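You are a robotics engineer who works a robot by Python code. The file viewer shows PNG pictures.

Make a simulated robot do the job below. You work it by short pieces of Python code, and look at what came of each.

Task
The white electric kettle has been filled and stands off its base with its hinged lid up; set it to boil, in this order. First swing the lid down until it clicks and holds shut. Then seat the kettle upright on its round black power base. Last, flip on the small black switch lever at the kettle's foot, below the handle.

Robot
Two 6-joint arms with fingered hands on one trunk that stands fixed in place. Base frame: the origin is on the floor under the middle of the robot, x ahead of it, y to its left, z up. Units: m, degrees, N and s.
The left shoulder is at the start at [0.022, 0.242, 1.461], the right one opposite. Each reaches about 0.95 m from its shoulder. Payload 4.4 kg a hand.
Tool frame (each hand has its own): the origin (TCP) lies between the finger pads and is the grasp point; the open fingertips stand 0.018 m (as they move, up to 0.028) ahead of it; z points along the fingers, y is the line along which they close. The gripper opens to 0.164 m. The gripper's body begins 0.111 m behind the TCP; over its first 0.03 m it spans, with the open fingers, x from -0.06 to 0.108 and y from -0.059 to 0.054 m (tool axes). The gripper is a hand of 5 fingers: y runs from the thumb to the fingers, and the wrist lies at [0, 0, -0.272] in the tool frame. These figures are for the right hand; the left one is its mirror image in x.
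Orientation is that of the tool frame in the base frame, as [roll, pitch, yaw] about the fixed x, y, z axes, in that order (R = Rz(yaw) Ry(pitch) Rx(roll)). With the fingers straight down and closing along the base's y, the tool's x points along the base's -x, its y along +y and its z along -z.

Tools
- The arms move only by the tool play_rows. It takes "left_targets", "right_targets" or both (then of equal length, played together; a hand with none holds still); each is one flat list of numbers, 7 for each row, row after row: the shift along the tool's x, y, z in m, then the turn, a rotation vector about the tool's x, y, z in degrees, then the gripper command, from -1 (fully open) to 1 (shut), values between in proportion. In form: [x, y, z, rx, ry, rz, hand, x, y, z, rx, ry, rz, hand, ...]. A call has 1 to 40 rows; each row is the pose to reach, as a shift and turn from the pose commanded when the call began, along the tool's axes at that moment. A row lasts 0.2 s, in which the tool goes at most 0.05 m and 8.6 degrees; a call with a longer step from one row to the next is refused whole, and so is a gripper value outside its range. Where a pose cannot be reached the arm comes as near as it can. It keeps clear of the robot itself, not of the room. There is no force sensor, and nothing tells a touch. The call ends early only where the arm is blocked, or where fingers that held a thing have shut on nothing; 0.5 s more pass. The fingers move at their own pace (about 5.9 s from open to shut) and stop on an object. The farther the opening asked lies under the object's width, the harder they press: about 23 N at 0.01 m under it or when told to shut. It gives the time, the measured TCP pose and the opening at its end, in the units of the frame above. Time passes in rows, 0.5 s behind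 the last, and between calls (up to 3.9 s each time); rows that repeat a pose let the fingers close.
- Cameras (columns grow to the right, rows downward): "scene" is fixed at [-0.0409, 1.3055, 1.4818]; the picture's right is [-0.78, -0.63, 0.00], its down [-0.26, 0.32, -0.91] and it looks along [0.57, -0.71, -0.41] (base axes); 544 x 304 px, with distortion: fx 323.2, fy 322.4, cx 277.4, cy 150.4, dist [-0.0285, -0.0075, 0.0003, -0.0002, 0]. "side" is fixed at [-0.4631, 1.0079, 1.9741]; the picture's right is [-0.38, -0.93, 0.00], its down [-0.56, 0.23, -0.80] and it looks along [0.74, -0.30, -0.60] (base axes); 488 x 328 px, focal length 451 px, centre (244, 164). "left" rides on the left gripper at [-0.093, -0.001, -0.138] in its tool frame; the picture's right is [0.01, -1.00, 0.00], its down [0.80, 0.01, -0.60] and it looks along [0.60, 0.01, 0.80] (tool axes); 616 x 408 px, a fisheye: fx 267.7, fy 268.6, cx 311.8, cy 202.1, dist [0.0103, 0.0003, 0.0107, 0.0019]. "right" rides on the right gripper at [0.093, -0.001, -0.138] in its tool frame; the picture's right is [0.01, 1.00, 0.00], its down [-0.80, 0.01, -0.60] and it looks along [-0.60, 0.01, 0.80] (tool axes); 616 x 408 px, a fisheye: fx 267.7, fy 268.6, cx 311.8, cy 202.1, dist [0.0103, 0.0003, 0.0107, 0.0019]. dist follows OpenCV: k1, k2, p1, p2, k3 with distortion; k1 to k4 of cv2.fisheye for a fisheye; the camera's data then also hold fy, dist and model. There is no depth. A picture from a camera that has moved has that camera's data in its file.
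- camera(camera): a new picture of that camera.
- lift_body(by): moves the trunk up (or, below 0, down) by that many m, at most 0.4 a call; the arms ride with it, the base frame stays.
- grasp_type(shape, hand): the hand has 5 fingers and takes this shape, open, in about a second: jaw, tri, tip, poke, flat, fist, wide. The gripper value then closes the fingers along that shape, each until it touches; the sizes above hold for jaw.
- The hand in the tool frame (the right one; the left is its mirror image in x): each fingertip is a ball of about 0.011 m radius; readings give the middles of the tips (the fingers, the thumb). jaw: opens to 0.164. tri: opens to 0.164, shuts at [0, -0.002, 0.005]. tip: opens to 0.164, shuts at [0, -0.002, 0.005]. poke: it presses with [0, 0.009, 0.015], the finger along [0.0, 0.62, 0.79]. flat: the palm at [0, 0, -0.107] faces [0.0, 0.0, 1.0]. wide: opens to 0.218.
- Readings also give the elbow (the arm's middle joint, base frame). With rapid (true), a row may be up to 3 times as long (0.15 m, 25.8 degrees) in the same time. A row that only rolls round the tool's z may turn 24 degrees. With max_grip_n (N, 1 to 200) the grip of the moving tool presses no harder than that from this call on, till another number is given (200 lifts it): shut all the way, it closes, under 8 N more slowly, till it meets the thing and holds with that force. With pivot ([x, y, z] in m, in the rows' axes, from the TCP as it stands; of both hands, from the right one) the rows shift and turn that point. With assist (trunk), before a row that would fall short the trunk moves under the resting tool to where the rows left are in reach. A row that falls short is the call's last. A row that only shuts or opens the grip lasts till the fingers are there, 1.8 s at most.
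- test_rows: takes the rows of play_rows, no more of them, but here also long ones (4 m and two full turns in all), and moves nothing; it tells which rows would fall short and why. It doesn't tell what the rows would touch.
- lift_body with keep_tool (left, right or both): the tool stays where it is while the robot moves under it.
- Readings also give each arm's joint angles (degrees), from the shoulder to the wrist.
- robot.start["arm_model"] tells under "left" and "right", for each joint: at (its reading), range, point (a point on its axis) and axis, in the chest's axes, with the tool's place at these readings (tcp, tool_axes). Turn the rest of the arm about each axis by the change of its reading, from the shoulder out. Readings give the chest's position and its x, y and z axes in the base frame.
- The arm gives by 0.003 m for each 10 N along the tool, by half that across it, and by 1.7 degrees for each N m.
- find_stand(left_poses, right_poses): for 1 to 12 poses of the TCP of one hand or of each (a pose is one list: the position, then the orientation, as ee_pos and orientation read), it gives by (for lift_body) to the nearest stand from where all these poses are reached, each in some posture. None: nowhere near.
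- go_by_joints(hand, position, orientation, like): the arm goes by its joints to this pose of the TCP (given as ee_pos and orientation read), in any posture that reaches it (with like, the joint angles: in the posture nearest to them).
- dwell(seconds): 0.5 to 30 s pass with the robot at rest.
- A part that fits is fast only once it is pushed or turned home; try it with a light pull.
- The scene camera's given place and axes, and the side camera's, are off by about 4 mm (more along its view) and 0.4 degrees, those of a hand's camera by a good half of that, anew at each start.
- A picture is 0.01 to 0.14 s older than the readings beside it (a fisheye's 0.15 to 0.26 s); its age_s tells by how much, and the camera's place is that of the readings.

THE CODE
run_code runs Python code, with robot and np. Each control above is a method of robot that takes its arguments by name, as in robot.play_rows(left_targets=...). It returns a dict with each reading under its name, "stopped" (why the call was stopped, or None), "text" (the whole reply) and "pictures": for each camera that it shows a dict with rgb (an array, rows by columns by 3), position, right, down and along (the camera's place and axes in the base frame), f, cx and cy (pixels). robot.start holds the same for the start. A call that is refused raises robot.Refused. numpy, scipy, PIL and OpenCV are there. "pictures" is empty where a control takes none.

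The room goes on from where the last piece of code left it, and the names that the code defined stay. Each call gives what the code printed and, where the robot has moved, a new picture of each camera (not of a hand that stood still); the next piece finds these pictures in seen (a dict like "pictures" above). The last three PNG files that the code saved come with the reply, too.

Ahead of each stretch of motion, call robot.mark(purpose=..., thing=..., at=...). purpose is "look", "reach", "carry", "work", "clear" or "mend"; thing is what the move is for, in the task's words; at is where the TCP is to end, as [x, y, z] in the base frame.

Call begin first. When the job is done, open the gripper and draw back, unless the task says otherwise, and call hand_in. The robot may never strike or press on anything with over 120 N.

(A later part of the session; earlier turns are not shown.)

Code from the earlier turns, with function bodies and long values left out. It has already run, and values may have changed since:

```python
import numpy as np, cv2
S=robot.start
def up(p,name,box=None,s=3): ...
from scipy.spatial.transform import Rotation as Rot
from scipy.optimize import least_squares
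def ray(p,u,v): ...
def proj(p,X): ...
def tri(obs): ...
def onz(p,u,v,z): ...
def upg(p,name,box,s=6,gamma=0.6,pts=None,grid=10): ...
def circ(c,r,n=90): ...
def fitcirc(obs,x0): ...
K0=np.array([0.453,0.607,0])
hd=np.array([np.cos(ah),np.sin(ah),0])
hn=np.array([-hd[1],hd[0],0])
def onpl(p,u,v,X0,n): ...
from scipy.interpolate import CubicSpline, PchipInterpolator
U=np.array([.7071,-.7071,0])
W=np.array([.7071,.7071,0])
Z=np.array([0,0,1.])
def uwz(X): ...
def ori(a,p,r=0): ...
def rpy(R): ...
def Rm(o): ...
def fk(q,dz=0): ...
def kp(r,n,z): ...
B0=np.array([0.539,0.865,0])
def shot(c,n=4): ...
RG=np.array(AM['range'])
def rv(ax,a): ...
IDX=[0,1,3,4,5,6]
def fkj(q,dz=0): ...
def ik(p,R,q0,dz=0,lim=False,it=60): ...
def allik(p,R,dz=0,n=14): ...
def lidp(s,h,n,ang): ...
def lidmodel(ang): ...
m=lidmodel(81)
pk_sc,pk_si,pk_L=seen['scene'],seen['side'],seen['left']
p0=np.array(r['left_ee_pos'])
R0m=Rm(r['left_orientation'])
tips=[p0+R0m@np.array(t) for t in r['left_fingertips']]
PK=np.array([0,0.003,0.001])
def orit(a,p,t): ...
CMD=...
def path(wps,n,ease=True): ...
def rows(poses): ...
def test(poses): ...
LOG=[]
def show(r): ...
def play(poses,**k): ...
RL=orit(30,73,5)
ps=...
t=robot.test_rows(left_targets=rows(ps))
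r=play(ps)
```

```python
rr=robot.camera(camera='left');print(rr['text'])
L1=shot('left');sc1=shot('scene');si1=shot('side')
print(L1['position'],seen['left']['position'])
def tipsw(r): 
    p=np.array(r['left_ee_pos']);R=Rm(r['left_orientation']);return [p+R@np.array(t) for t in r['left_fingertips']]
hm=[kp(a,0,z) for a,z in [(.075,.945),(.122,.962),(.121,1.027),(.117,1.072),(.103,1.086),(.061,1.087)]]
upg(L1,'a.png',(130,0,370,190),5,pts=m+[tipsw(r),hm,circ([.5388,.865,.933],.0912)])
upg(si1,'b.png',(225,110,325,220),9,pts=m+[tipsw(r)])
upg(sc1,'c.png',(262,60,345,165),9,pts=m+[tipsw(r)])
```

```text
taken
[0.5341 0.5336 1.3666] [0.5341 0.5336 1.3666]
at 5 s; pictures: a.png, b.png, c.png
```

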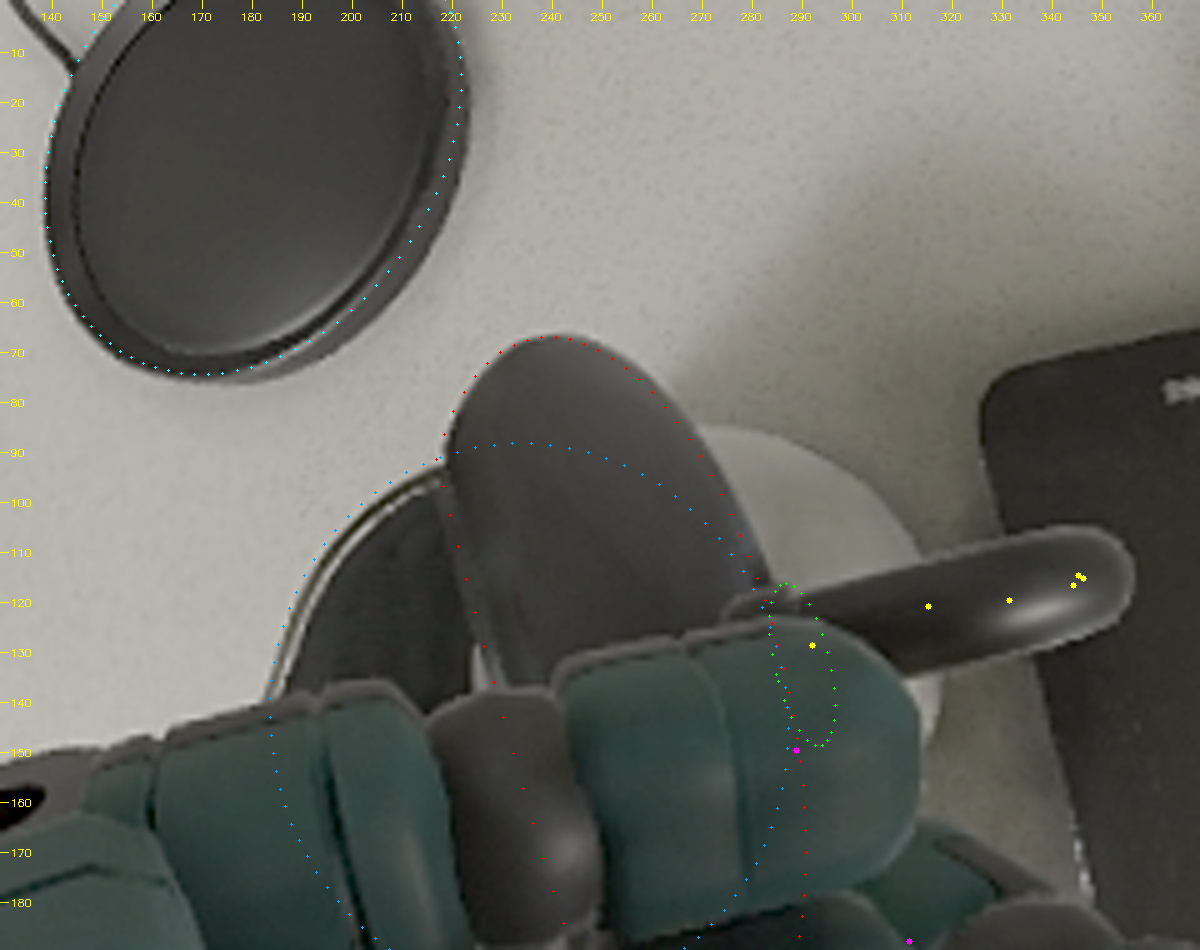

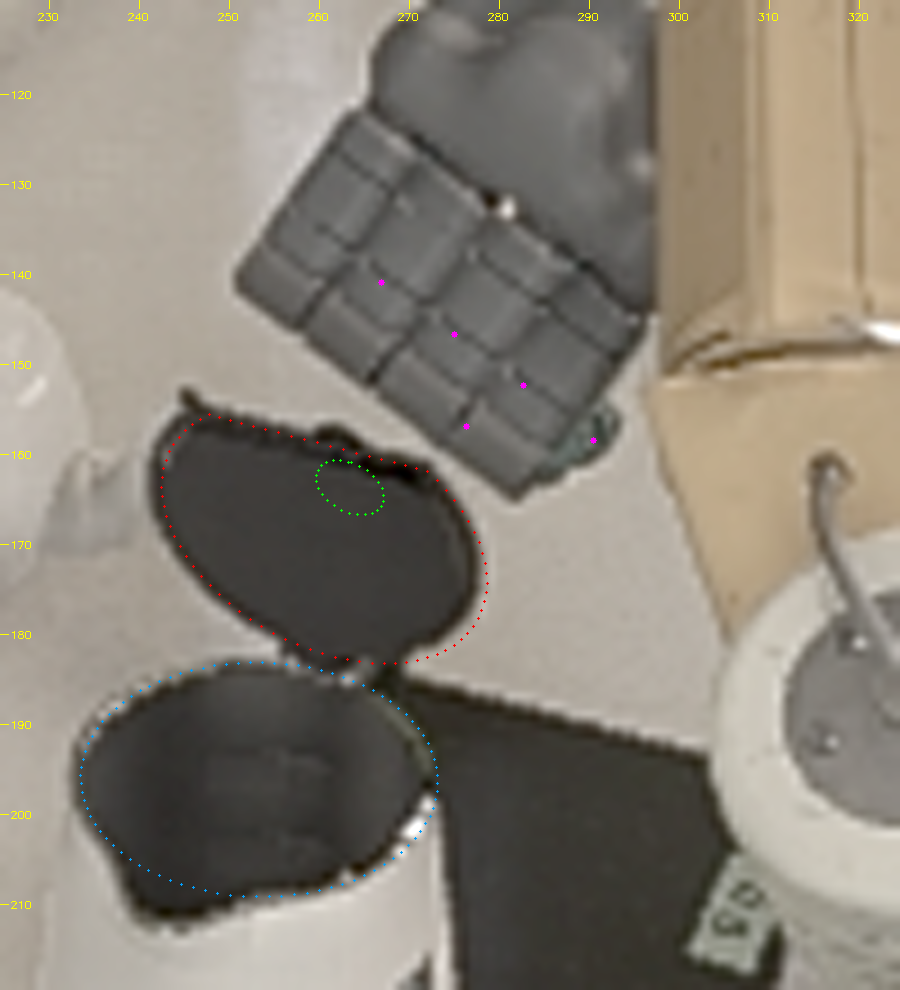

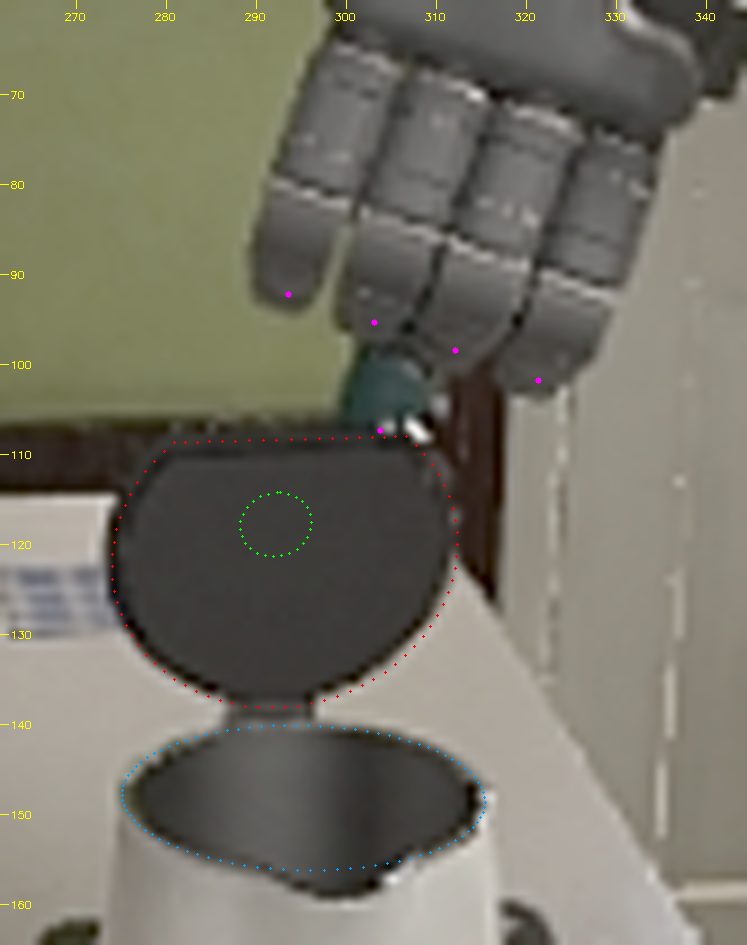

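```python
def sync(r,w=1.0):
    CMD['p']=CMD['p']*(1-w)+w*np.array(r['left_ee_pos'])
sync(r,.8)
PK=np.array([0,0.0,0.003])
wps=[(lidp(.089,.017,-.030,a)-RL@PK,RL,-1) for a in [82,70,55,40,25,12]]+[(kp(-.028,-.030,1.124)-RL@PK,RL,-1)]
ps=path(wps,17)
test(ps)
robot.mark(purpose='work',thing='kettle lid',at=ps[-1][0].round(3).tolist())
r=play(ps)
print(tipsw(r)[4])
L2=shot('left');sc2=shot('scene');si2=shot('side')
m0=lidmodel(0)
upg(L2,'a.png',(220,30,460,220),5,pts=m0+[tipsw(r),hm])
upg(si2,'b.png',(205,130,305,240),9,pts=m0+[tipsw(r)])
upg(sc2,'c.png',(262,100,345,185),10,pts=m0+[tipsw(r)])
```

```text
every row is in reach
left fingertips at the last pose, as now bent (base frame): [[0.436, 0.627, 1.172], [0.412, 0.613, 1.164], [0.389, 0.599, 1.155], [0.365, 0.586, 1.146], [0.413, 0.606, 1.125]]
stopped None | t 8.9 pos [0.4141 0.6034 1.1329] err [ 0.0028 -0.0022  0.006 ] rot err [ 0.1 -0.6 -0.2]
 q [-9.0, 87.2, 0.0, 108.0, -111.7, 74.1, -40.5] grip 0.0 tips [[-0.0433, 0.0094, -0.0315], [-0.0136, 0.009, -0.0321], [0.0143, 0.0087, -0.0322], [0.0431, 0.0095, -0.0321], [-0.0003, 0.0018, 0.0022]] chest [0.0074, 0.0028, 1.4599]
[0.41389717 0.60556481 1.13104462]
at 9 s; pictures: scene, left, side, a.png, b.png, c.png
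```

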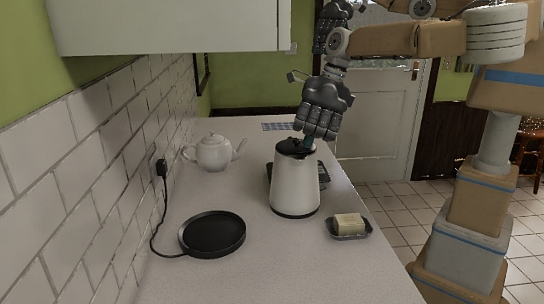

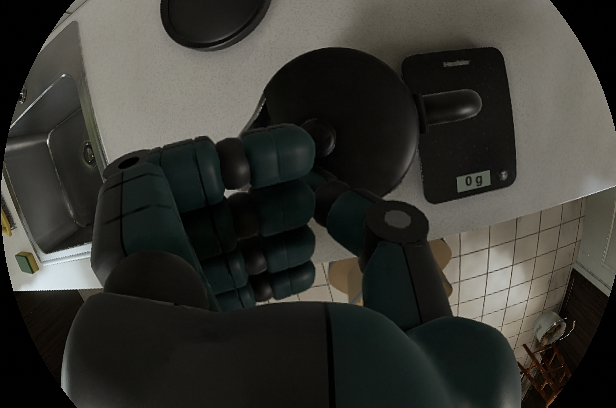

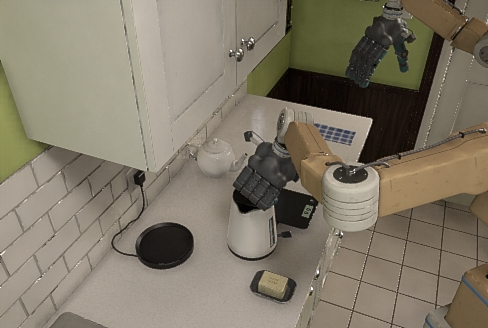

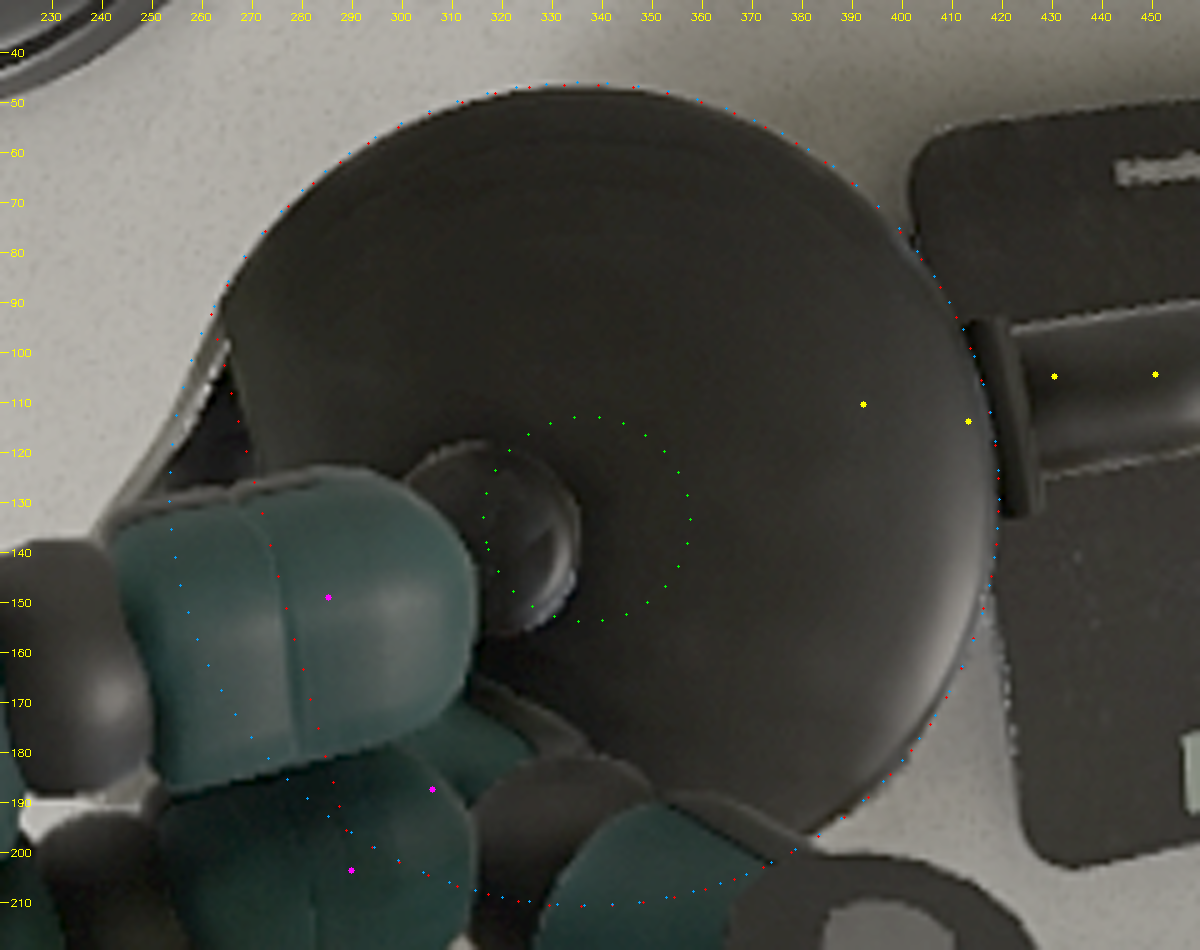

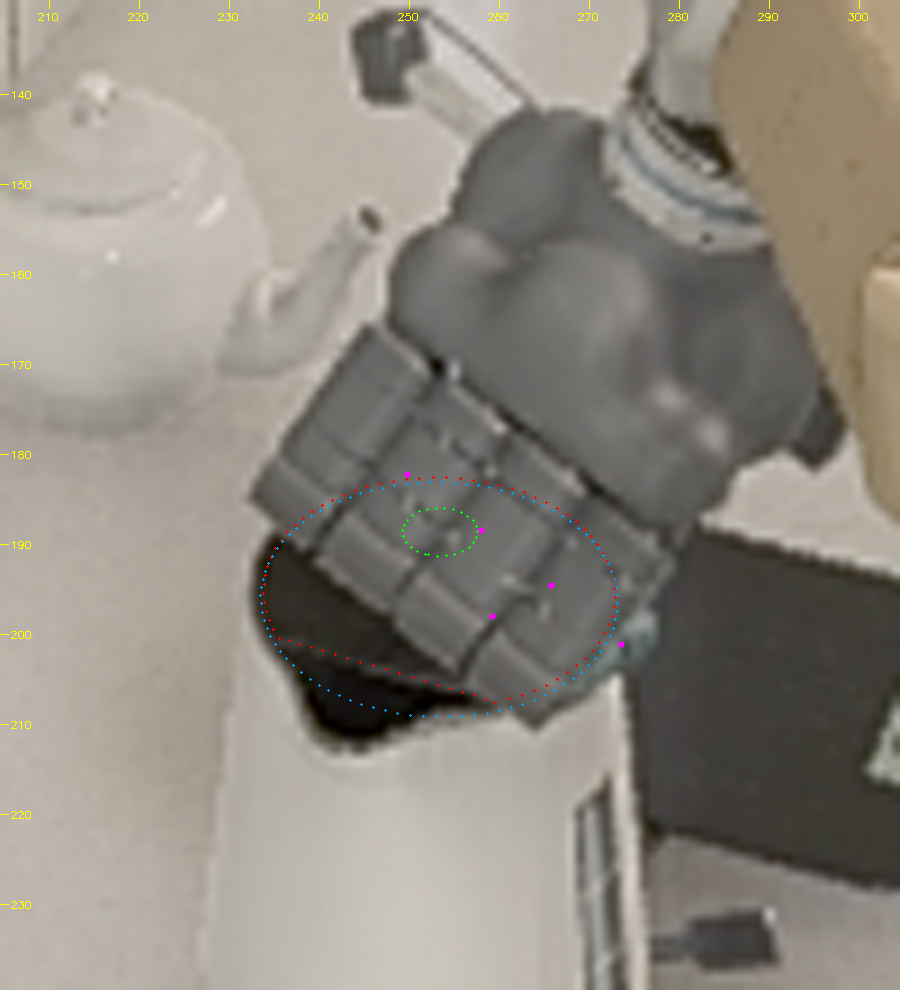

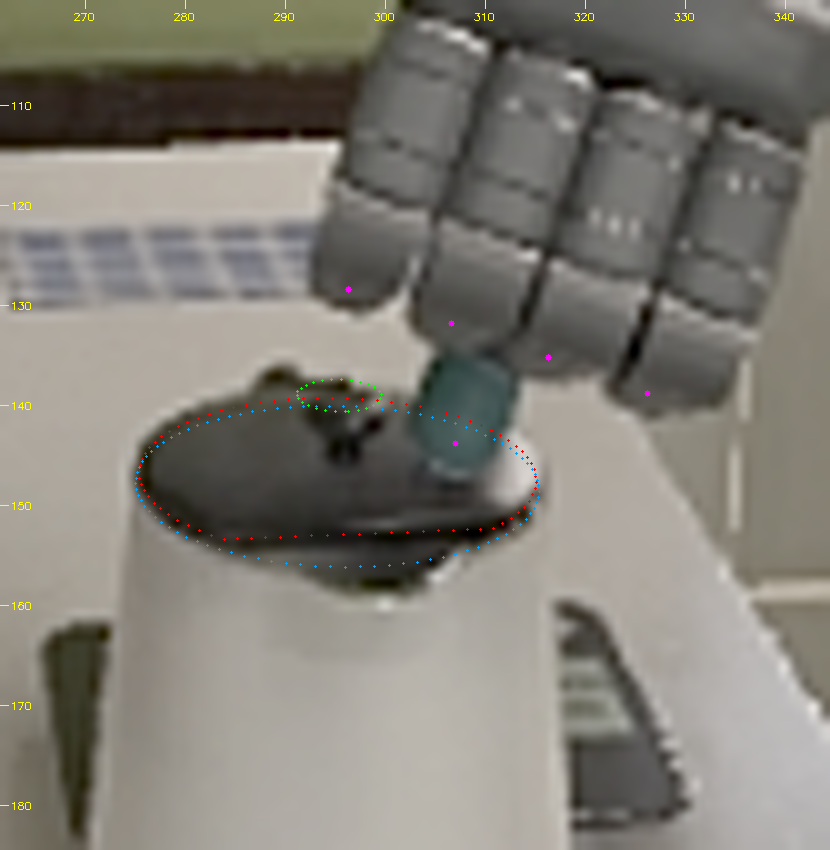

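```python
ps=path([(CMD['p']-0.004*Z,RL,-1)],2)
robot.mark(purpose='work',thing='kettle lid',at=ps[-1][0].round(3).tolist())
r=play(ps);print(tipsw(r)[4])
sc3=shot('scene');L3=shot('left')
upg(sc3,'c.png',(262,100,345,185),10,pts=m0+[tipsw(r)])
qn=np.array(r['left_joint angles'])
for name,p,R in [('pre',kp(-.008,-.10,1.06),ori(44,3)),('pre2',kp(-.008,-.10,1.10),ori(44,3)),('pre3',kp(-.008,-.08,1.05),ori(44,0)),('grasp',kp(0,0.005,1.04),ori(44,3)),('grasp0',kp(0,0.005,1.04),ori(44,0)),('lift',kp(0,0,1.09),ori(44,3)),('mid',(K0+B0)/2+Z*1.09,ori(44,3)),('over',B0+Z*1.09,ori(44,3)),('set',B0+Z*1.05,ori(44,3)),('set0',B0+Z*1.05,ori(44,0)),('set-4',B0+Z*1.05,ori(44,-4))]:
  for dz in [0,-.08]:
    q,e=ik(p,R,[-16,24,0,92,-81,-42,-160],dz);pts=fkj(q,dz)[2];print(name,dz,q.round(0),round(e,3),'elbow',uwz(pts[3]),'wrist',uwz(pts[5]))
```

```text
stopped None | t 9.9 pos [0.4153 0.6019 1.1346] err [ 0.004  -0.0037  0.0117] rot err [ 0.2 -0.4 -0.2]
 q [-8.5, 86.4, 0.0, 107.9, -112.4, 74.8, -40.7] grip 0.0 tips [[-0.0433, 0.0094, -0.0315], [-0.0136, 0.009, -0.0321], [0.0143, 0.0087, -0.0322], [0.0431, 0.0095, -0.0321], [-0.0002, 0.0027, 0.0015]] chest [0.0062, 0.0013, 1.4604]
[0.41439234 0.60463044 1.13345944]
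pre 0 [ -30.   16.    0.  110.  -79.  -41. -170.] 0.0 elbow [-0.329  0.135  1.152] wrist [-0.123  0.378  1.074]
pre -0.08 [ -31.   22.    0.  125.  -62.  -48. -186.] 0.0 elbow [-0.362  0.154  1.09 ] wrist [-0.123  0.378  1.074]
pre2 0 [ -31.   18.    0.  118.  -70.  -44. -179.] 0.0 elbow [-0.345  0.141  1.16 ] wrist [-0.123  0.378  1.114]
pre2 -0.08 [ -31.   27.    0.  131.  -55.  -54. -191.] 0.0 elbow [-0.381  0.176  1.103] wrist [-0.123  0.378  1.114]
pre3 0 [ -26.   17.    0.  104.  -86.  -42. -162.] 0.0 elbow [-0.322  0.156  1.146] wrist [-0.123  0.398  1.05 ]
pre3 -0.08 [ -29.   23.    0.  119.  -69.  -47. -179.] 0.0 elbow [-0.356  0.169  1.085] wrist [-0.123  0.398  1.05 ]
grasp 0 [ -16.   25.    0.   94.  -73.  -42. -166.] 0.0 elbow [-0.314  0.241  1.147] wrist [-0.113  0.483  1.054]
grasp -0.08 [ -18.   33.    0.  109.  -56.  -49. -180.] 0.0 elbow [-0.35   0.26   1.092] wrist [-0.113  0.483  1.054]
grasp0 0 [ -15.   24.    0.   91.  -81.  -42. -160.] 0.0 elbow [-0.307  0.239  1.143] wrist [-0.113  0.483  1.04 ]
grasp0 -0.08 [ -18.   31.    0.  106.  -63.  -47. -175.] 0.0 elbow [-0.344  0.254  1.086] wrist [-0.113  0.483  1.04 ]
lift 0 [ -18.   29.    0.  104.  -62.  -45. -176.] 0.0 elbow [-0.337  0.245  1.16 ] wrist [-0.114  0.478  1.104]
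lift -0.08 [ -20.   39.    0.  117.  -47.  -55. -185.] 0.0 elbow [-0.374  0.279  1.115] wrist [-0.114  0.478  1.104]
mid 0 [ -10.   43.    0.   84.  -59.  -38. -161.] 0.0 elbow [-0.347  0.339  1.203] wrist [-0.174  0.6    1.104]
mid -0.08 [ -13.   54.    0.   96.  -41.  -45. -170.] 0.0 elbow [-0.387  0.36   1.174] wrist [-0.174  0.6    1.104]
over 0 [   8.   49.    0.   48.  -87.  -22. -128.] 0.0 elbow [-0.29   0.425  1.233] wrist [-0.235  0.721  1.104]
over -0.08 [   1.   57.    0.   65.  -51.  -25. -157.] 0.0 elbow [-0.34   0.422  1.189] wrist [-0.235  0.721  1.104]
set 0 [  14.   45.    0.   34. -112.  -24. -106.] 0.0 elbow [-0.251  0.436  1.226] wrist [-0.235  0.721  1.064]
set -0.08 [   4.   53.    0.   58.  -67.  -22. -145.] 0.0 elbow [-0.317  0.421  1.168] wrist [-0.235  0.721  1.064]
set0 0 [  17.   44.    0.   26. -123.  -30.  -96.] 0.0 elbow [-0.232  0.445  1.227] wrist [-0.235  0.721  1.05 ]
set0 -0.08 [   5.   51.    0.   55.  -79.  -24. -135.] 0.0 elbow [-0.308  0.422  1.162] wrist [-0.235  0.721  1.05 ]
set-4 0 [  22.   42.    0.   16. -134.  -37.  -86.] 0.096 elbow [-0.206  0.456  1.231] wrist [-0.233  0.715  1.033]
set-4 -0.08 [   7.   49.    0.   50.  -93.  -27. -122.] 0.0 elbow [-0.294  0.424  1.155] wrist [-0.235  0.722  1.031]
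at 10 s; pictures: scene, side, c.png
```

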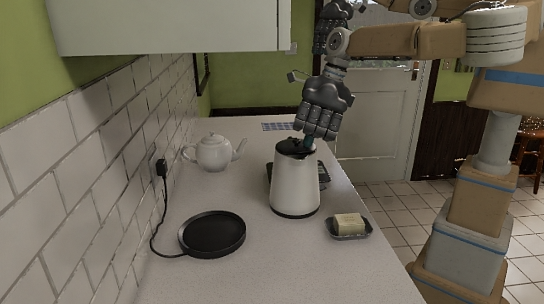

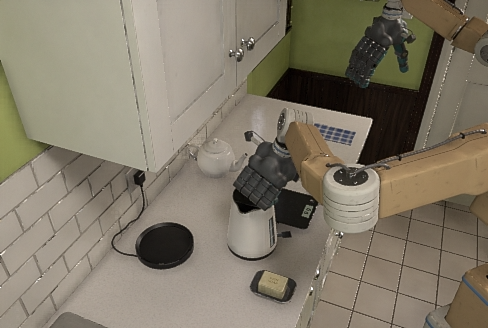

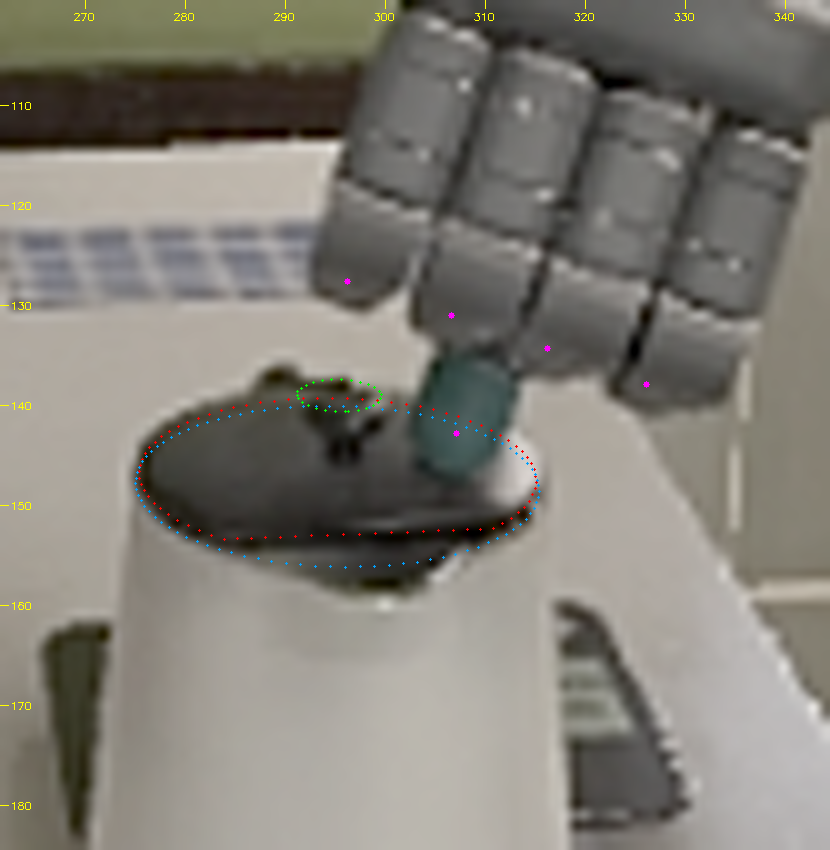

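```python
HP=np.array([[x,.093,.007] for x in(-.043,-.014,.014,.043)]+[[0,-.096,.003],[0,-.075,-.05]]+[[x,.08,-.045] for x in(-.043,.043)]+[[x,y,z] for x in(-.05,.05) for y in (-.048,.045) for z in(-.12,-.16)]+[[-.1,0,-.138]])
def kclear(p,R,K=K0,z0=.912):
    X=p+HP@R.T;rr=np.linalg.norm(X[:,:2]-K[:2],axis=1);rad=np.interp(X[:,2]-z0,[0,.2],[.078,.058])
    d=np.where(X[:,2]>z0+.225,np.hypot(np.maximum(rr-rad,0),X[:,2]-z0-.225),rr-rad)
    H=np.array([K+hd*a+Z*(z-.912+z0) for a,z in [(.122,zz) for zz in np.arange(.96,1.07,.01)]+[(.115,1.075),(.1,1.087),(.08,1.087),(-.07,1.105)]])
    dh=np.linalg.norm(X[:,None]-H[None],axis=2).min()-.011
    return round(min(d.min(),dh)-.012,3),round(X[:,2].min()-.012,3)
for pu,Ru in [(kp(-.015,-.075,1.20),orit(30,68,5)),(kp(.0,-.10,1.19),orit(30,60,5)),(kp(0,-.12,1.19),orit(25,62,3))]:
  qa,e=ik(pu,Ru,qn);print(qa.round(0),e)
  for pp in [kp(-.008,-.10,1.05)]:
    qb,e=ik(pp,ori(44,1),[-16,24,0,92,-81,-42,-160]);print(qb.round(0))
    for s in np.linspace(0,1,11):
        a,b,pts,_=fkj(qa+(qb-qa)*s);print('  ',round(s,1),'r,n,z',np.round([(a-K0)@hd,(a-K0)@hn,a[2]],3),kclear(a,b),'wrist',uwz(pts[5]))
```

```text
[-32. 131.   0. 120. -96.  36. -17.] 0.1428167900593529
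[ -29.   15.    0.  107.  -87.  -41. -164.]
   0.0 r,n,z [ 0.032 -0.099  1.168] (np.float64(0.029), np.float64(1.14)) wrist [-0.09   0.562  1.425]
   0.1 r,n,z [ 0.063 -0.106  1.147] (np.float64(-0.013), np.float64(1.1)) wrist [-0.123  0.57   1.398]
   0.2 r,n,z [ 0.092 -0.106  1.14 ] (np.float64(-0.029), np.float64(1.073)) wrist [-0.154  0.572  1.366]
   0.3 r,n,z [ 0.113 -0.1    1.141] (np.float64(-0.005), np.float64(1.061)) wrist [-0.179  0.567  1.327]
   0.4 r,n,z [ 0.123 -0.088  1.148] (np.float64(0.004), np.float64(1.061)) wrist [-0.198  0.556  1.285]
   0.5 r,n,z [ 0.12  -0.074  1.153] (np.float64(-0.0), np.float64(1.067)) wrist [-0.209  0.538  1.241]
   0.6 r,n,z [ 0.105 -0.062  1.153] (np.float64(-0.02), np.float64(1.072)) wrist [-0.211  0.514  1.196]
   0.7 r,n,z [ 0.08  -0.054  1.144] (np.float64(-0.055), np.float64(1.069)) wrist [-0.204  0.485  1.153]
   0.8 r,n,z [ 0.049 -0.056  1.124] (np.float64(-0.049), np.float64(1.049)) wrist [-0.186  0.452  1.114]
   0.9 r,n,z [ 0.018 -0.07   1.092] (np.float64(0.001), np.float64(1.019)) wrist [-0.159  0.416  1.081]
   1.0 r,n,z [-0.008 -0.1    1.05 ] (np.float64(0.055), np.float64(0.99)) wrist [-0.123  0.378  1.055]
[  -8.   89.    0.  133. -118.   79.  -21.] 0.2190579188402515
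[ -29.   15.    0.  107.  -87.  -41. -164.]
   0.0 r,n,z [ 0.052 -0.144  1.166] (np.float64(0.037), np.float64(1.136)) wrist [-0.078  0.502  1.417]
   0.1 r,n,z [ 0.109 -0.169  1.135] (np.float64(0.029), np.float64(1.086)) wrist [-0.088  0.511  1.384]
   0.2 r,n,z [ 0.162 -0.186  1.125] (np.float64(0.076), np.float64(1.056)) wrist [-0.097  0.516  1.349]
   0.3 r,n,z [ 0.205 -0.192  1.131] (np.float64(0.094), np.float64(1.047)) wrist [-0.106  0.517  1.312]
   0.4 r,n,z [ 0.232 -0.183  1.145] (np.float64(0.111), np.float64(1.054)) wrist [-0.115  0.513  1.273]
   0.5 r,n,z [ 0.238 -0.161  1.16 ] (np.float64(0.106), np.float64(1.068)) wrist [-0.122  0.503  1.234]
   0.6 r,n,z [ 0.222 -0.131  1.167] (np.float64(0.076), np.float64(1.08)) wrist [-0.128  0.488  1.195]
   0.7 r,n,z [ 0.185 -0.102  1.162] (np.float64(0.027), np.float64(1.08)) wrist [-0.131  0.467  1.156]
   0.8 r,n,z [ 0.13  -0.081  1.139] (np.float64(-0.009), np.float64(1.057)) wrist [-0.132  0.442  1.119]
   0.9 r,n,z [ 0.063 -0.078  1.101] (np.float64(-0.03), np.float64(1.024)) wrist [-0.129  0.412  1.085]
   1.0 r,n,z [-0.008 -0.1    1.05 ] (np.float64(0.055), np.float64(0.99)) wrist [-0.123  0.378  1.055]
[ -34.  132.    0.  134. -107.   31.   -9.] 0.42546508688874435
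[ -29.   15.    0.  107.  -87.  -41. -164.]
   0.0 r,n,z [ 0.062 -0.213  1.133] (np.float64(0.064), np.float64(1.102)) wrist [-0.087  0.483  1.398]
   0.1 r,n,z [ 0.102 -0.213  1.131] (np.float64(0.065), np.float64(1.077)) wrist [-0.11   0.499  1.381]
   0.2 r,n,z [ 0.137 -0.202  1.14 ] (np.float64(0.077), np.float64(1.067)) wrist [-0.134  0.51   1.358]
   0.3 r,n,z [ 0.16  -0.182  1.156] (np.float64(0.08), np.float64(1.07)) wrist [-0.156  0.516  1.329]
   0.4 r,n,z [ 0.168 -0.154  1.174] (np.float64(0.074), np.float64(1.084)) wrist [-0.175  0.516  1.294]
   0.5 r,n,z [ 0.16  -0.124  1.187] (np.float64(0.052), np.float64(1.099)) wrist [-0.188  0.508  1.254]
   0.6 r,n,z [ 0.136 -0.095  1.19 ] (np.float64(0.024), np.float64(1.108)) wrist [-0.195  0.494  1.212]
   0.7 r,n,z [ 0.101 -0.074  1.178] (np.float64(-0.021), np.float64(1.101)) wrist [-0.192  0.473  1.168]
   0.8 r,n,z [ 0.06  -0.065  1.15 ] (np.float64(-0.055), np.float64(1.067)) wrist [-0.18   0.446  1.126]
   0.9 r,n,z [ 0.022 -0.073  1.106] (np.float64(-0.001), np.float64(1.029)) wrist [-0.157  0.414  1.087]
   1.0 r,n,z [-0.008 -0.1    1.05 ] (np.float64(0.055), np.float64(0.99)) wrist [-0.123  0.378  1.055]
at 10 s; pictures: none, as the robot has not moved
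```

```python
from scipy.optimize import minimize
HH=np.array([K0+hd*a+Z*z for a,z in [(.122,zz) for zz in np.arange(.96,1.07,.01)]+[(.115,1.075),(.1,1.087),(.08,1.087),(-.07,1.105)]])
def kc(p,R,HPs=HP):
    X=p+HPs@R.T;rr=np.linalg.norm(X[:,:2]-K0[:2],axis=1);rad=np.interp(X[:,2],[.912,1.11],[.078,.058])
    d=np.where(X[:,2]>1.135,np.hypot(np.maximum(rr-rad,0),X[:,2]-1.135),rr-rad)
    return min(d.min(),np.linalg.norm(X[:,None]-HH[None],axis=2).min()-.011)-.012
q1,e=ik(kp(-.01,-.04,1.175),orit(30,71,7),qn);print(q1.round(0),e)
for pp,aa in [(kp(-.01,-.12,1.045),42),(kp(-.02,-.115,1.045),40)]:
    qb,e=ik(pp,ori(aa,0),[-16,24,0,92,-81,-42,-160]);print('qb',qb.round(0))
    def traj(x):
        qa=np.zeros(7);qa[IDX]=x
        return [fkj(q1+(qa-q1)*s) for s in np.linspace(0,1,8)]+[fkj(qa+(qb-qa)*s) for s in np.linspace(0,1,9)[1:]],qa
    def cost(x):
        T,qa=traj(x);Pp=np.array([t[0] for t in T]);Wp=np.array([t[2][5] for t in T])
        c=np.linalg.norm(np.diff(Pp,axis=0),axis=1).sum()+.5*np.linalg.norm(np.diff(Wp,axis=0),axis=1).sum()+.001*(np.linalg.norm(qa-q1)+np.linalg.norm(qb-qa))
        c+=sum(300*max(0,(.04 if i>=7 else .025)-kc(t[0],t[1]))**2 for i,t in enumerate(T) if i>1)
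        return c
    x0=((q1+qb)/2)[IDX]+np.array([-10,0,12,0,0,0])
    o=minimize(cost,x0,method='Powell',bounds=[(a+8,b-8) for a,b in RG[IDX]],options=dict(maxfev=1500,xtol=.3,ftol=1e-4))
    T,qa=traj(o.x);print('qa',qa.round(0),o.fun)
    for a,b,pts,_ in T: print('  r,n,z',np.round([(a-K0)@hd,(a-K0)@hn,a[2]],3),round(kc(a,b),3),'wrist',uwz(pts[5]),'z',b[:,2].round(2),'y',b[:,1].round(2))
```

```text
[  -4.   89.    0.  111. -112.   80.  -36.] 5.186828519103316e-07
qb [ -32.   13.    0.  107.  -94.  -39. -157.]
qa [  6. 138.   0.  55. -17. -37.  14.] 4.780782661667329
  r,n,z [-0.01  -0.04   1.175] 0.039 wrist [-0.11   0.616  1.43 ] z [ 0.22  0.27 -0.94] y [-0.53  0.84  0.12]
  r,n,z [0.038 0.01  1.231] 0.042 wrist [-0.129  0.655  1.475] z [ 0.42  0.12 -0.9 ] y [-0.66  0.73 -0.21]
  r,n,z [0.077 0.071 1.328] 0.109 wrist [-0.149  0.685  1.532] z [ 0.66  0.04 -0.75] y [-0.66  0.51 -0.55]
  r,n,z [0.095 0.132 1.467] 0.236 wrist [-0.171  0.703  1.598] z [ 0.88  0.05 -0.48] y [-0.48  0.26 -0.84]
  r,n,z [0.078 0.174 1.641] 0.418 wrist [-0.191  0.707  1.672] z [ 0.98  0.13 -0.11] y [-0.12  0.02 -0.99]
  r,n,z [0.023 0.174 1.83 ] 0.585 wrist [-0.21   0.696  1.751] z [0.92 0.26 0.29] y [ 0.34 -0.15 -0.93]
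  r,n,z [-0.066  0.119  2.005] 0.707 wrist [-0.227  0.668  1.831] z [0.66 0.39 0.64] y [ 0.74 -0.23 -0.63]
  r,n,z [-0.174  0.012  2.137] 0.827 wrist [-0.24   0.623  1.909] z [0.26 0.48 0.84] y [ 0.96 -0.25 -0.15]
  r,n,z [-0.182  0.156  1.946] 0.654 wrist [-0.262  0.716  1.756] z [0.43 0.57 0.7 ] y [ 0.85  0.01 -0.53]
  r,n,z [-0.179  0.235  1.734] 0.488 wrist [-0.275  0.757  1.589] z [0.57 0.62 0.53] y [ 0.55  0.19 -0.81]
  r,n,z [-0.164  0.25   1.526] 0.295 wrist [-0.277  0.749  1.427] z [0.68 0.64 0.37] y [ 0.19  0.33 -0.93]
  r,n,z [-0.139  0.213  1.344] 0.129 wrist [-0.268  0.701  1.285] z [0.75 0.63 0.22] y [-0.13  0.46 -0.88]
  r,n,z [-0.105  0.14   1.202] 0.027 wrist [-0.247  0.623  1.172] z [0.79 0.6  0.11] y [-0.35  0.59 -0.73]
  r,n,z [-0.068  0.049  1.107] -0.004 wrist [-0.216  0.531  1.096] z [0.8  0.6  0.04] y [-0.49  0.7  -0.52]
  r,n,z [-0.034 -0.041  1.057] 0.003 wrist [-0.177  0.439  1.055] z [0.79 0.61 0.01] y [-0.59  0.76 -0.27]
  r,n,z [-0.01  -0.12   1.045] 0.069 wrist [-0.135  0.358  1.045] z [0.74 0.67 0.  ] y [-0.67  0.74  0.  ]
qb [ -33.   16.    0.  106.  -94.  -38. -154.]
qa [  2. 138.   0.  62. -41. -36.  20.] 4.142718707582978
  r,n,z [-0.01  -0.04   1.175] 0.039 wrist [-0.11   0.616  1.43 ] z [ 0.22  0.27 -0.94] y [-0.53  0.84  0.12]
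  r,n,z [0.031 0.014 1.229] 0.041 wrist [-0.127  0.651  1.471] z [ 0.42  0.16 -0.89] y [-0.65  0.74 -0.18]
  r,n,z [0.067 0.074 1.317] 0.1 wrist [-0.145  0.678  1.522] z [ 0.65  0.11 -0.75] y [-0.66  0.57 -0.49]
  r,n,z [0.089 0.131 1.44 ] 0.209 wrist [-0.161  0.696  1.581] z [ 0.85  0.1  -0.52] y [-0.52  0.37 -0.77]
  r,n,z [0.09  0.169 1.596] 0.369 wrist [-0.176  0.703  1.648] z [ 0.97  0.14 -0.19] y [-0.22  0.18 -0.96]
  r,n,z [0.066 0.171 1.771] 0.545 wrist [-0.187  0.697  1.72 ] z [0.96 0.19 0.19] y [ 0.19  0.04 -0.98]
  r,n,z [0.02  0.126 1.947] 0.665 wrist [-0.195  0.678  1.794] z [0.79 0.23 0.56] y [ 0.59 -0.06 -0.81]
  r,n,z [-0.043  0.03   2.099] 0.782 wrist [-0.199  0.645  1.868] z [0.47 0.23 0.85] y [ 0.88 -0.14 -0.45]
  r,n,z [-0.073  0.153  1.916] 0.624 wrist [-0.231  0.72   1.723] z [0.61 0.34 0.71] y [ 0.72  0.12 -0.68]
  r,n,z [-0.093  0.218  1.719] 0.449 wrist [-0.254  0.75   1.568] z [0.72 0.42 0.56] y [ 0.46  0.32 -0.83]
  r,n,z [-0.1    0.227  1.528] 0.274 wrist [-0.266  0.737  1.419] z [0.79 0.47 0.4 ] y [ 0.17  0.47 -0.87]
  r,n,z [-0.096  0.192  1.359] 0.123 wrist [-0.266  0.689  1.286] z [0.83 0.49 0.27] y [-0.09  0.59 -0.8 ]
  r,n,z [-0.081  0.126  1.224] 0.03 wrist [-0.253  0.616  1.18 ] z [0.85 0.51 0.16] y [-0.29  0.69 -0.66]
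  r,n,z [-0.06   0.044  1.128] 0.012 wrist [-0.228  0.53   1.105] z [0.84 0.53 0.08] y [-0.44  0.77 -0.47]
  r,n,z [-0.038 -0.04   1.07 ] 0.003 wrist [-0.194  0.443  1.061] z [0.82 0.58 0.03] y [-0.55  0.8  -0.25]
  r,n,z [-0.02  -0.115  1.045] 0.064 wrist [-0.155  0.364  1.045] z [0.77 0.64 0.  ] y [-0.64  0.77  0.  ]
at 10 s; pictures: none, as the robot has not moved
```

```python
pp=kp(-.012,-.12,1.045);Rpre=ori(42,1)
qb,e=ik(pp,Rpre,[-16,24,0,92,-81,-42,-160]);print('qb',qb.round(0))
for x0 in [[-28,35,125,-95,0,-125],[-15,50,130,-105,30,-90]]:
    x0=np.array(x0,float)
    o=minimize(cost,x0,method='Nelder-Mead',options=dict(maxfev=700,initial_simplex=np.r_[[x0],x0+6*np.eye(6)],xatol=.5,fatol=1e-4))
    T,qa=traj(o.x);print('qa',qa.round(0),o.fun)
    for a,b,pts,_ in T: print('  r,n,z',np.round([(a-K0)@hd,(a-K0)@hn,a[2]],3),round(kc(a,b),3),'wrist',uwz(pts[5]),'z',b[:,2].round(2),'y',b[:,1].round(2))
```

```text
qb [ -32.   14.    0.  108.  -92.  -38. -159.]
qa [ -39.   27.    0.  118.  -67.  -20. -114.] 0.9699599578827777
  r,n,z [-0.01  -0.04   1.175] 0.039 wrist [-0.11   0.616  1.43 ] z [ 0.22  0.27 -0.94] y [-0.53  0.84  0.12]
  r,n,z [ 0.063 -0.095  1.108] -0.052 wrist [-0.124  0.602  1.364] z [ 0.33 -0.06 -0.94] y [-0.35  0.92 -0.19]
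  r,n,z [ 0.127 -0.144  1.079] 0.021 wrist [-0.138  0.578  1.302] z [ 0.47 -0.33 -0.82] y [-0.2   0.86 -0.47]
  r,n,z [ 0.172 -0.173  1.079] 0.068 wrist [-0.152  0.545  1.247] z [ 0.63 -0.48 -0.62] y [-0.09  0.74 -0.67]
  r,n,z [ 0.188 -0.176  1.091] 0.079 wrist [-0.165  0.505  1.199] z [ 0.8  -0.46 -0.4 ] y [-0.03  0.62 -0.78]
  r,n,z [ 0.169 -0.161  1.097] 0.067 wrist [-0.176  0.46   1.16 ] z [ 0.93 -0.28 -0.23] y [-0.04  0.55 -0.83]
  r,n,z [ 0.116 -0.144  1.086] 0.024 wrist [-0.184  0.412  1.129] z [ 0.99  0.01 -0.16] y [-0.14  0.5  -0.86]
  r,n,z [ 0.035 -0.144  1.054] 0.04 wrist [-0.19   0.364  1.106] z [ 0.92  0.33 -0.19] y [-0.33  0.42 -0.85]
  r,n,z [ 0.027 -0.137  1.051] 0.04 wrist [-0.184  0.364  1.099] z [ 0.91  0.39 -0.18] y [-0.37  0.52 -0.77]
  r,n,z [ 0.019 -0.132  1.049] 0.041 wrist [-0.179  0.363  1.092] z [ 0.89  0.43 -0.16] y [-0.41  0.6  -0.69]
  r,n,z [ 0.012 -0.127  1.047] 0.04 wrist [-0.173  0.363  1.084] z [ 0.87  0.48 -0.14] y [-0.46  0.66 -0.59]
  r,n,z [ 0.006 -0.124  1.046] 0.041 wrist [-0.167  0.363  1.077] z [ 0.84  0.52 -0.12] y [-0.51  0.71 -0.48]
  r,n,z [-0.    -0.121  1.045] 0.046 wrist [-0.16   0.362  1.07 ] z [ 0.82  0.56 -0.09] y [-0.56  0.75 -0.37]
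  r,n,z [-0.005 -0.12   1.044] 0.053 wrist [-0.153  0.361  1.063] z [ 0.79  0.6  -0.07] y [-0.6   0.76 -0.25]
  r,n,z [-0.009 -0.12   1.044] 0.062 wrist [-0.145  0.36   1.056] z [ 0.77  0.64 -0.04] y [-0.64  0.76 -0.12]
  r,n,z [-0.012 -0.12   1.045] 0.07 wrist [-0.137  0.358  1.05 ] z [ 0.74  0.67 -0.02] y [-0.67  0.74  0.  ]
qa [-60. 115.   0. 103. -91.  -4. -69.] 0.8387857281152249
  r,n,z [-0.01  -0.04   1.175] 0.039 wrist [-0.11   0.616  1.43 ] z [ 0.22  0.27 -0.94] y [-0.53  0.84  0.12]
  r,n,z [-0.019 -0.04   1.148] 0.028 wrist [-0.136  0.619  1.404] z [ 0.25  0.22 -0.94] y [-0.46  0.88  0.08]
  r,n,z [-0.029 -0.041  1.124] 0.023 wrist [-0.162  0.619  1.38 ] z [ 0.29  0.17 -0.94] y [-0.39  0.92  0.05]
  r,n,z [-0.039 -0.043  1.105] 0.024 wrist [-0.187  0.618  1.359] z [ 0.33  0.13 -0.93] y [-0.33  0.95  0.02]
  r,n,z [-0.048 -0.045  1.089] 0.025 wrist [-0.212  0.614  1.339] z [ 0.38  0.1  -0.92] y [-0.26  0.97 -0.  ]
  r,n,z [-0.058 -0.047  1.076] 0.028 wrist [-0.236  0.608  1.322] z [ 0.43  0.07 -0.9 ] y [-0.19  0.98 -0.02]
  r,n,z [-0.067 -0.049  1.066] 0.032 wrist [-0.259  0.601  1.305] z [ 0.47  0.04 -0.88] y [-0.13  0.99 -0.02]
  r,n,z [-0.076 -0.052  1.058] 0.038 wrist [-0.282  0.593  1.289] z [ 0.52  0.02 -0.85] y [-0.06  1.   -0.01]
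  r,n,z [-0.076 -0.052  1.063] 0.04 wrist [-0.315  0.569  1.265] z [ 0.67  0.   -0.74] y [-0.04  1.   -0.04]
  r,n,z [-0.074 -0.054  1.067] 0.041 wrist [-0.334  0.54   1.232] z [ 0.79  0.02 -0.61] y [-0.05  1.   -0.04]
  r,n,z [-0.071 -0.058  1.069] 0.039 wrist [-0.338  0.509  1.193] z [ 0.89  0.07 -0.46] y [-0.09  1.   -0.02]
  r,n,z [-0.066 -0.064  1.07 ] 0.038 wrist [-0.325  0.476  1.154] z [ 0.94  0.16 -0.31] y [-0.17  0.99  0.  ]
  r,n,z [-0.058 -0.073  1.068] 0.042 wrist [-0.297  0.443  1.116] z [ 0.95  0.27 -0.18] y [-0.28  0.96  0.02]
  r,n,z [-0.048 -0.085  1.063] 0.048 wrist [-0.255  0.412  1.084] z [ 0.91  0.41 -0.08] y [-0.41  0.91  0.02]
  r,n,z [-0.033 -0.1    1.055] 0.056 wrist [-0.201  0.384  1.061] z [ 0.84  0.54 -0.02] y [-0.54  0.84  0.01]
  r,n,z [-0.012 -0.12   1.045] 0.07 wrist [-0.137  0.358  1.05 ] z [ 0.74  0.67 -0.02] y [-0.67  0.74  0.  ]
at 10 s; pictures: none, as the robot has not moved
```

```python
HPK=np.array([[x,.01,-.032] for x in(-.043,-.014,.014,.043)]+[[0,0,.003],[0,-.045,-.05]]+[[x,.075,-.045] for x in(-.043,0,.043)]+[[x,y,z] for x in(-.05,.05) for y in (-.048,.045) for z in(-.12,-.16)]+[[-.1,0,-.138]])
def ikw(w,q0,dz=0):
    q=np.array(q0,float);X=U*w[0]+W*w[1]+Z*w[2];I=[0,1,3]
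    for k in range(80):
        _,_,pts,axs=fkj(q,dz);e=X-pts[5];J=np.cross(axs[I],pts[5]-pts[I]).T
        d=np.linalg.solve(J.T@J+1e-5*np.eye(3),J.T@e);q[I]+=np.degrees(d*min(1,.2/(np.abs(d).max()+1e-9)))
    return q,np.linalg.norm(e)
Q=[q1]
for w,a in [((-.135,.535,1.365),(-108,48,-58)),((-.17,.45,1.26),(-104,24,-92)),((-.19,.372,1.145),(-100,9,-122))]:
    q,e=ikw(w,Q[-1]-np.array([0,15,0,0,0,0,0]));q[4:]=a;Q.append(q);print(q.round(0),round(e,4))
sp=CubicSpline(np.linspace(0,1,4),np.array(Q),bc_type='natural')
def desc(q,H):
    a,b,pts,_=fkj(q);print('  r,n,z',np.round([(a-K0)@hd,(a-K0)@hn,a[2]],3),round(kc(a,b,H),3),'wrist',uwz(pts[5]),'z',b[:,2].round(2),'y',b[:,1].round(2))
for s in np.linspace(0,1,10): desc(sp(s),HPK)
print()
for s in np.linspace(0,1,9): desc(Q[-1]+(qb-Q[-1])*s,HP)
```

```text
[ -29.  105.    0.  125. -108.   48.  -58.] 0.0
[ -34.   68.    0.  131. -104.   24.  -92.] 0.0
[ -40.   33.    0.  124. -100.    9. -122.] 0.0
  r,n,z [-0.01  -0.04   1.175] 0.025 wrist [-0.11   0.616  1.43 ] z [ 0.22  0.27 -0.94] y [-0.53  0.84  0.12]
  r,n,z [-0.019 -0.059  1.164] 0.015 wrist [-0.119  0.591  1.417] z [ 0.24  0.29 -0.93] y [-0.33  0.92  0.2 ]
  r,n,z [-0.011 -0.097  1.138] 0.027 wrist [-0.124  0.563  1.394] z [ 0.24  0.22 -0.94] y [-0.09  0.97  0.21]
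  r,n,z [ 0.013 -0.153  1.103] 0.024 wrist [-0.135  0.535  1.365] z [ 0.26  0.06 -0.96] y [0.11 0.99 0.1 ]
  r,n,z [ 0.059 -0.213  1.079] 0.068 wrist [-0.15   0.506  1.331] z [ 0.33 -0.18 -0.93] y [ 0.26  0.96 -0.09]
  r,n,z [ 0.117 -0.256  1.082] 0.124 wrist [-0.163  0.477  1.296] z [ 0.47 -0.4  -0.79] y [ 0.36  0.9  -0.24]
  r,n,z [ 0.163 -0.271  1.101] 0.155 wrist [-0.17  0.45  1.26] z [ 0.64 -0.5  -0.59] y [ 0.39  0.86 -0.31]
  r,n,z [ 0.178 -0.264  1.11 ] 0.156 wrist [-0.176  0.426  1.223] z [ 0.77 -0.48 -0.42] y [ 0.36  0.87 -0.33]
  r,n,z [ 0.169 -0.249  1.099] 0.141 wrist [-0.184  0.401  1.184] z [ 0.87 -0.37 -0.31] y [ 0.27  0.9  -0.33]
  r,n,z [ 0.147 -0.238  1.073] 0.128 wrist [-0.19   0.372  1.145] z [ 0.94 -0.22 -0.27] y [ 0.13  0.94 -0.33]

  r,n,z [ 0.147 -0.238  1.073] 0.104 wrist [-0.19   0.372  1.145] z [ 0.94 -0.22 -0.27] y [ 0.13  0.94 -0.33]
  r,n,z [ 0.136 -0.211  1.077] 0.077 wrist [-0.186  0.372  1.133] z [ 0.97 -0.12 -0.2 ] y [ 0.06  0.96 -0.29]
  r,n,z [ 0.121 -0.186  1.08 ] 0.051 wrist [-0.182  0.372  1.121] z [ 0.99 -0.   -0.15] y [-0.03  0.97 -0.24]
  r,n,z [ 0.104 -0.165  1.081] 0.03 wrist [-0.177  0.371  1.109] z [ 0.99  0.11 -0.1 ] y [-0.13  0.97 -0.2 ]
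  r,n,z [ 0.083 -0.147  1.079] 0.019 wrist [-0.17   0.37   1.097] z [ 0.97  0.23 -0.07] y [-0.24  0.96 -0.16]
  r,n,z [ 0.06  -0.133  1.074] 0.017 wrist [-0.163  0.368  1.085] z [ 0.94  0.35 -0.04] y [-0.35  0.93 -0.12]
  r,n,z [ 0.037 -0.124  1.067] 0.025 wrist [-0.156  0.365  1.073] z [ 0.89  0.46 -0.02] y [-0.46  0.88 -0.09]
  r,n,z [ 0.012 -0.12   1.057] 0.045 wrist [-0.147  0.362  1.061] z [ 0.82  0.57 -0.02] y [-0.57  0.82 -0.04]
  r,n,z [-0.012 -0.12   1.045] 0.07 wrist [-0.137  0.358  1.05 ] z [ 0.74  0.67 -0.02] y [-0.67  0.74  0.  ]
at 10 s; pictures: none, as the robot has not moved
```

```python
q1,e=ik(kp(-.018,-.045,1.18),orit(28,72,6),qn);print(q1.round(0),e)
G=np.array([sp(s) for s in np.linspace(0,1,8)[1:]]+[Q[-1]+(qb-Q[-1])*s for s in np.linspace(0,1,5)[1:-1]])
NP=7
def unp(x):
    q=np.zeros((len(G),7));q[:,IDX]=x.reshape(-1,6);return np.r_[[q1],q,[qb]]
def res(x):
    q=unp(x);T=[fkj(a) for a in q];Pp=np.array([t[0] for t in T])
    dr=np.array([Rot.from_matrix(T[i+1][1]@T[i][1].T).as_rotvec() for i in range(len(T)-1)])
    o=[np.diff(Pp,axis=0).ravel()*1.0,np.diff(Pp,2,axis=0).ravel()*2,dr.ravel()*.15,np.diff(q,axis=0).ravel()*.0015,np.diff(q,2,axis=0).ravel()*.003]
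    o.append([10*max(0,(.028 if i<3 else .04)-kc(t[0],t[1],HPK)) for i,t in enumerate(T[:NP+1]) if i>0])
    o.append([10*max(0,.038-kc(t[0],t[1],HP)) for t in T[NP:]])
    o.append(.05*np.maximum(0,q[:,1]-98));o.append([.05*(q[NP,5]-12)])
    return np.concatenate(o)
o=least_squares(res,G[:,IDX].ravel(),max_nfev=25)
QQ=unp(o.x)
for i,q in enumerate(QQ): print(q.round(0),end='');desc(q,HPK if i<NP else HP)
```

```text
[ -12.  100.    0.  111. -103.   68.  -37.] 2.5154798727630897e-05
[ -12.  100.    0.  111. -103.   68.  -37.]  r,n,z [-0.018 -0.045  1.18 ] 0.03 wrist [-0.125  0.617  1.437] z [ 0.22  0.24 -0.95] y [-0.5   0.86  0.1 ]
[ -12.   98.    0.  116. -102.   66.  -42.]  r,n,z [ 0.022 -0.081  1.168] 0.027 wrist [-0.112  0.591  1.428] z [ 0.26  0.14 -0.96] y [-0.35  0.94  0.04]
[ -15.   98.    0.  120. -102.   58.  -47.]  r,n,z [ 0.055 -0.112  1.152] 0.051 wrist [-0.112  0.569  1.41 ] z [ 0.32  0.03 -0.95] y [-0.19  0.98 -0.03]
[ -20.   96.    0.  123. -103.   48.  -55.]  r,n,z [ 0.081 -0.139  1.133] 0.04 wrist [-0.121  0.552  1.383] z [ 0.39 -0.09 -0.92] y [-0.02  0.99 -0.1 ]
[ -25.   92.    0.  123. -104.   38.  -64.]  r,n,z [ 0.1   -0.161  1.111] 0.04 wrist [-0.141  0.537  1.345] z [ 0.46 -0.21 -0.86] y [ 0.12  0.98 -0.17]
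[ -30.   83.    0.  123. -106.   28.  -75.]  r,n,z [ 0.11  -0.178  1.087] 0.052 wrist [-0.17   0.52   1.295] z [ 0.57 -0.31 -0.76] y [ 0.21  0.95 -0.23]
[ -35.   71.    0.  121. -107.   20.  -88.]  r,n,z [ 0.111 -0.189  1.066] 0.062 wrist [-0.199  0.492  1.241] z [ 0.69 -0.34 -0.64] y [ 0.25  0.94 -0.23]
[ -38.   58.    0.  120. -108.   12. -103.]  r,n,z [ 0.103 -0.195  1.05 ] 0.048 wrist [-0.222  0.452  1.186] z [ 0.81 -0.29 -0.5 ] y [ 0.23  0.96 -0.18]
[ -42.   42.    0.  118. -108.    1. -118.]  r,n,z [ 0.083 -0.192  1.043] 0.037 wrist [-0.231  0.398  1.133] z [ 0.94 -0.11 -0.33] y [ 0.08  0.99 -0.11]
[ -42.   28.    0.  115. -105.  -11. -133.]  r,n,z [ 0.054 -0.176  1.041] 0.038 wrist [-0.216  0.357  1.092] z [ 0.97  0.15 -0.19] y [-0.16  0.98 -0.06]
[ -39.   19.    0.  111.  -99.  -23. -146.]  r,n,z [ 0.022 -0.15   1.043] 0.052 wrist [-0.183  0.345  1.065] z [ 0.9   0.42 -0.08] y [-0.42  0.91 -0.03]
[ -32.   14.    0.  108.  -92.  -38. -159.]  r,n,z [-0.012 -0.12   1.045] 0.07 wrist [-0.137  0.358  1.05 ] z [ 0.74  0.67 -0.02] y [-0.67  0.74  0.  ]
at 10 s; pictures: none, as the robot has not moved
```

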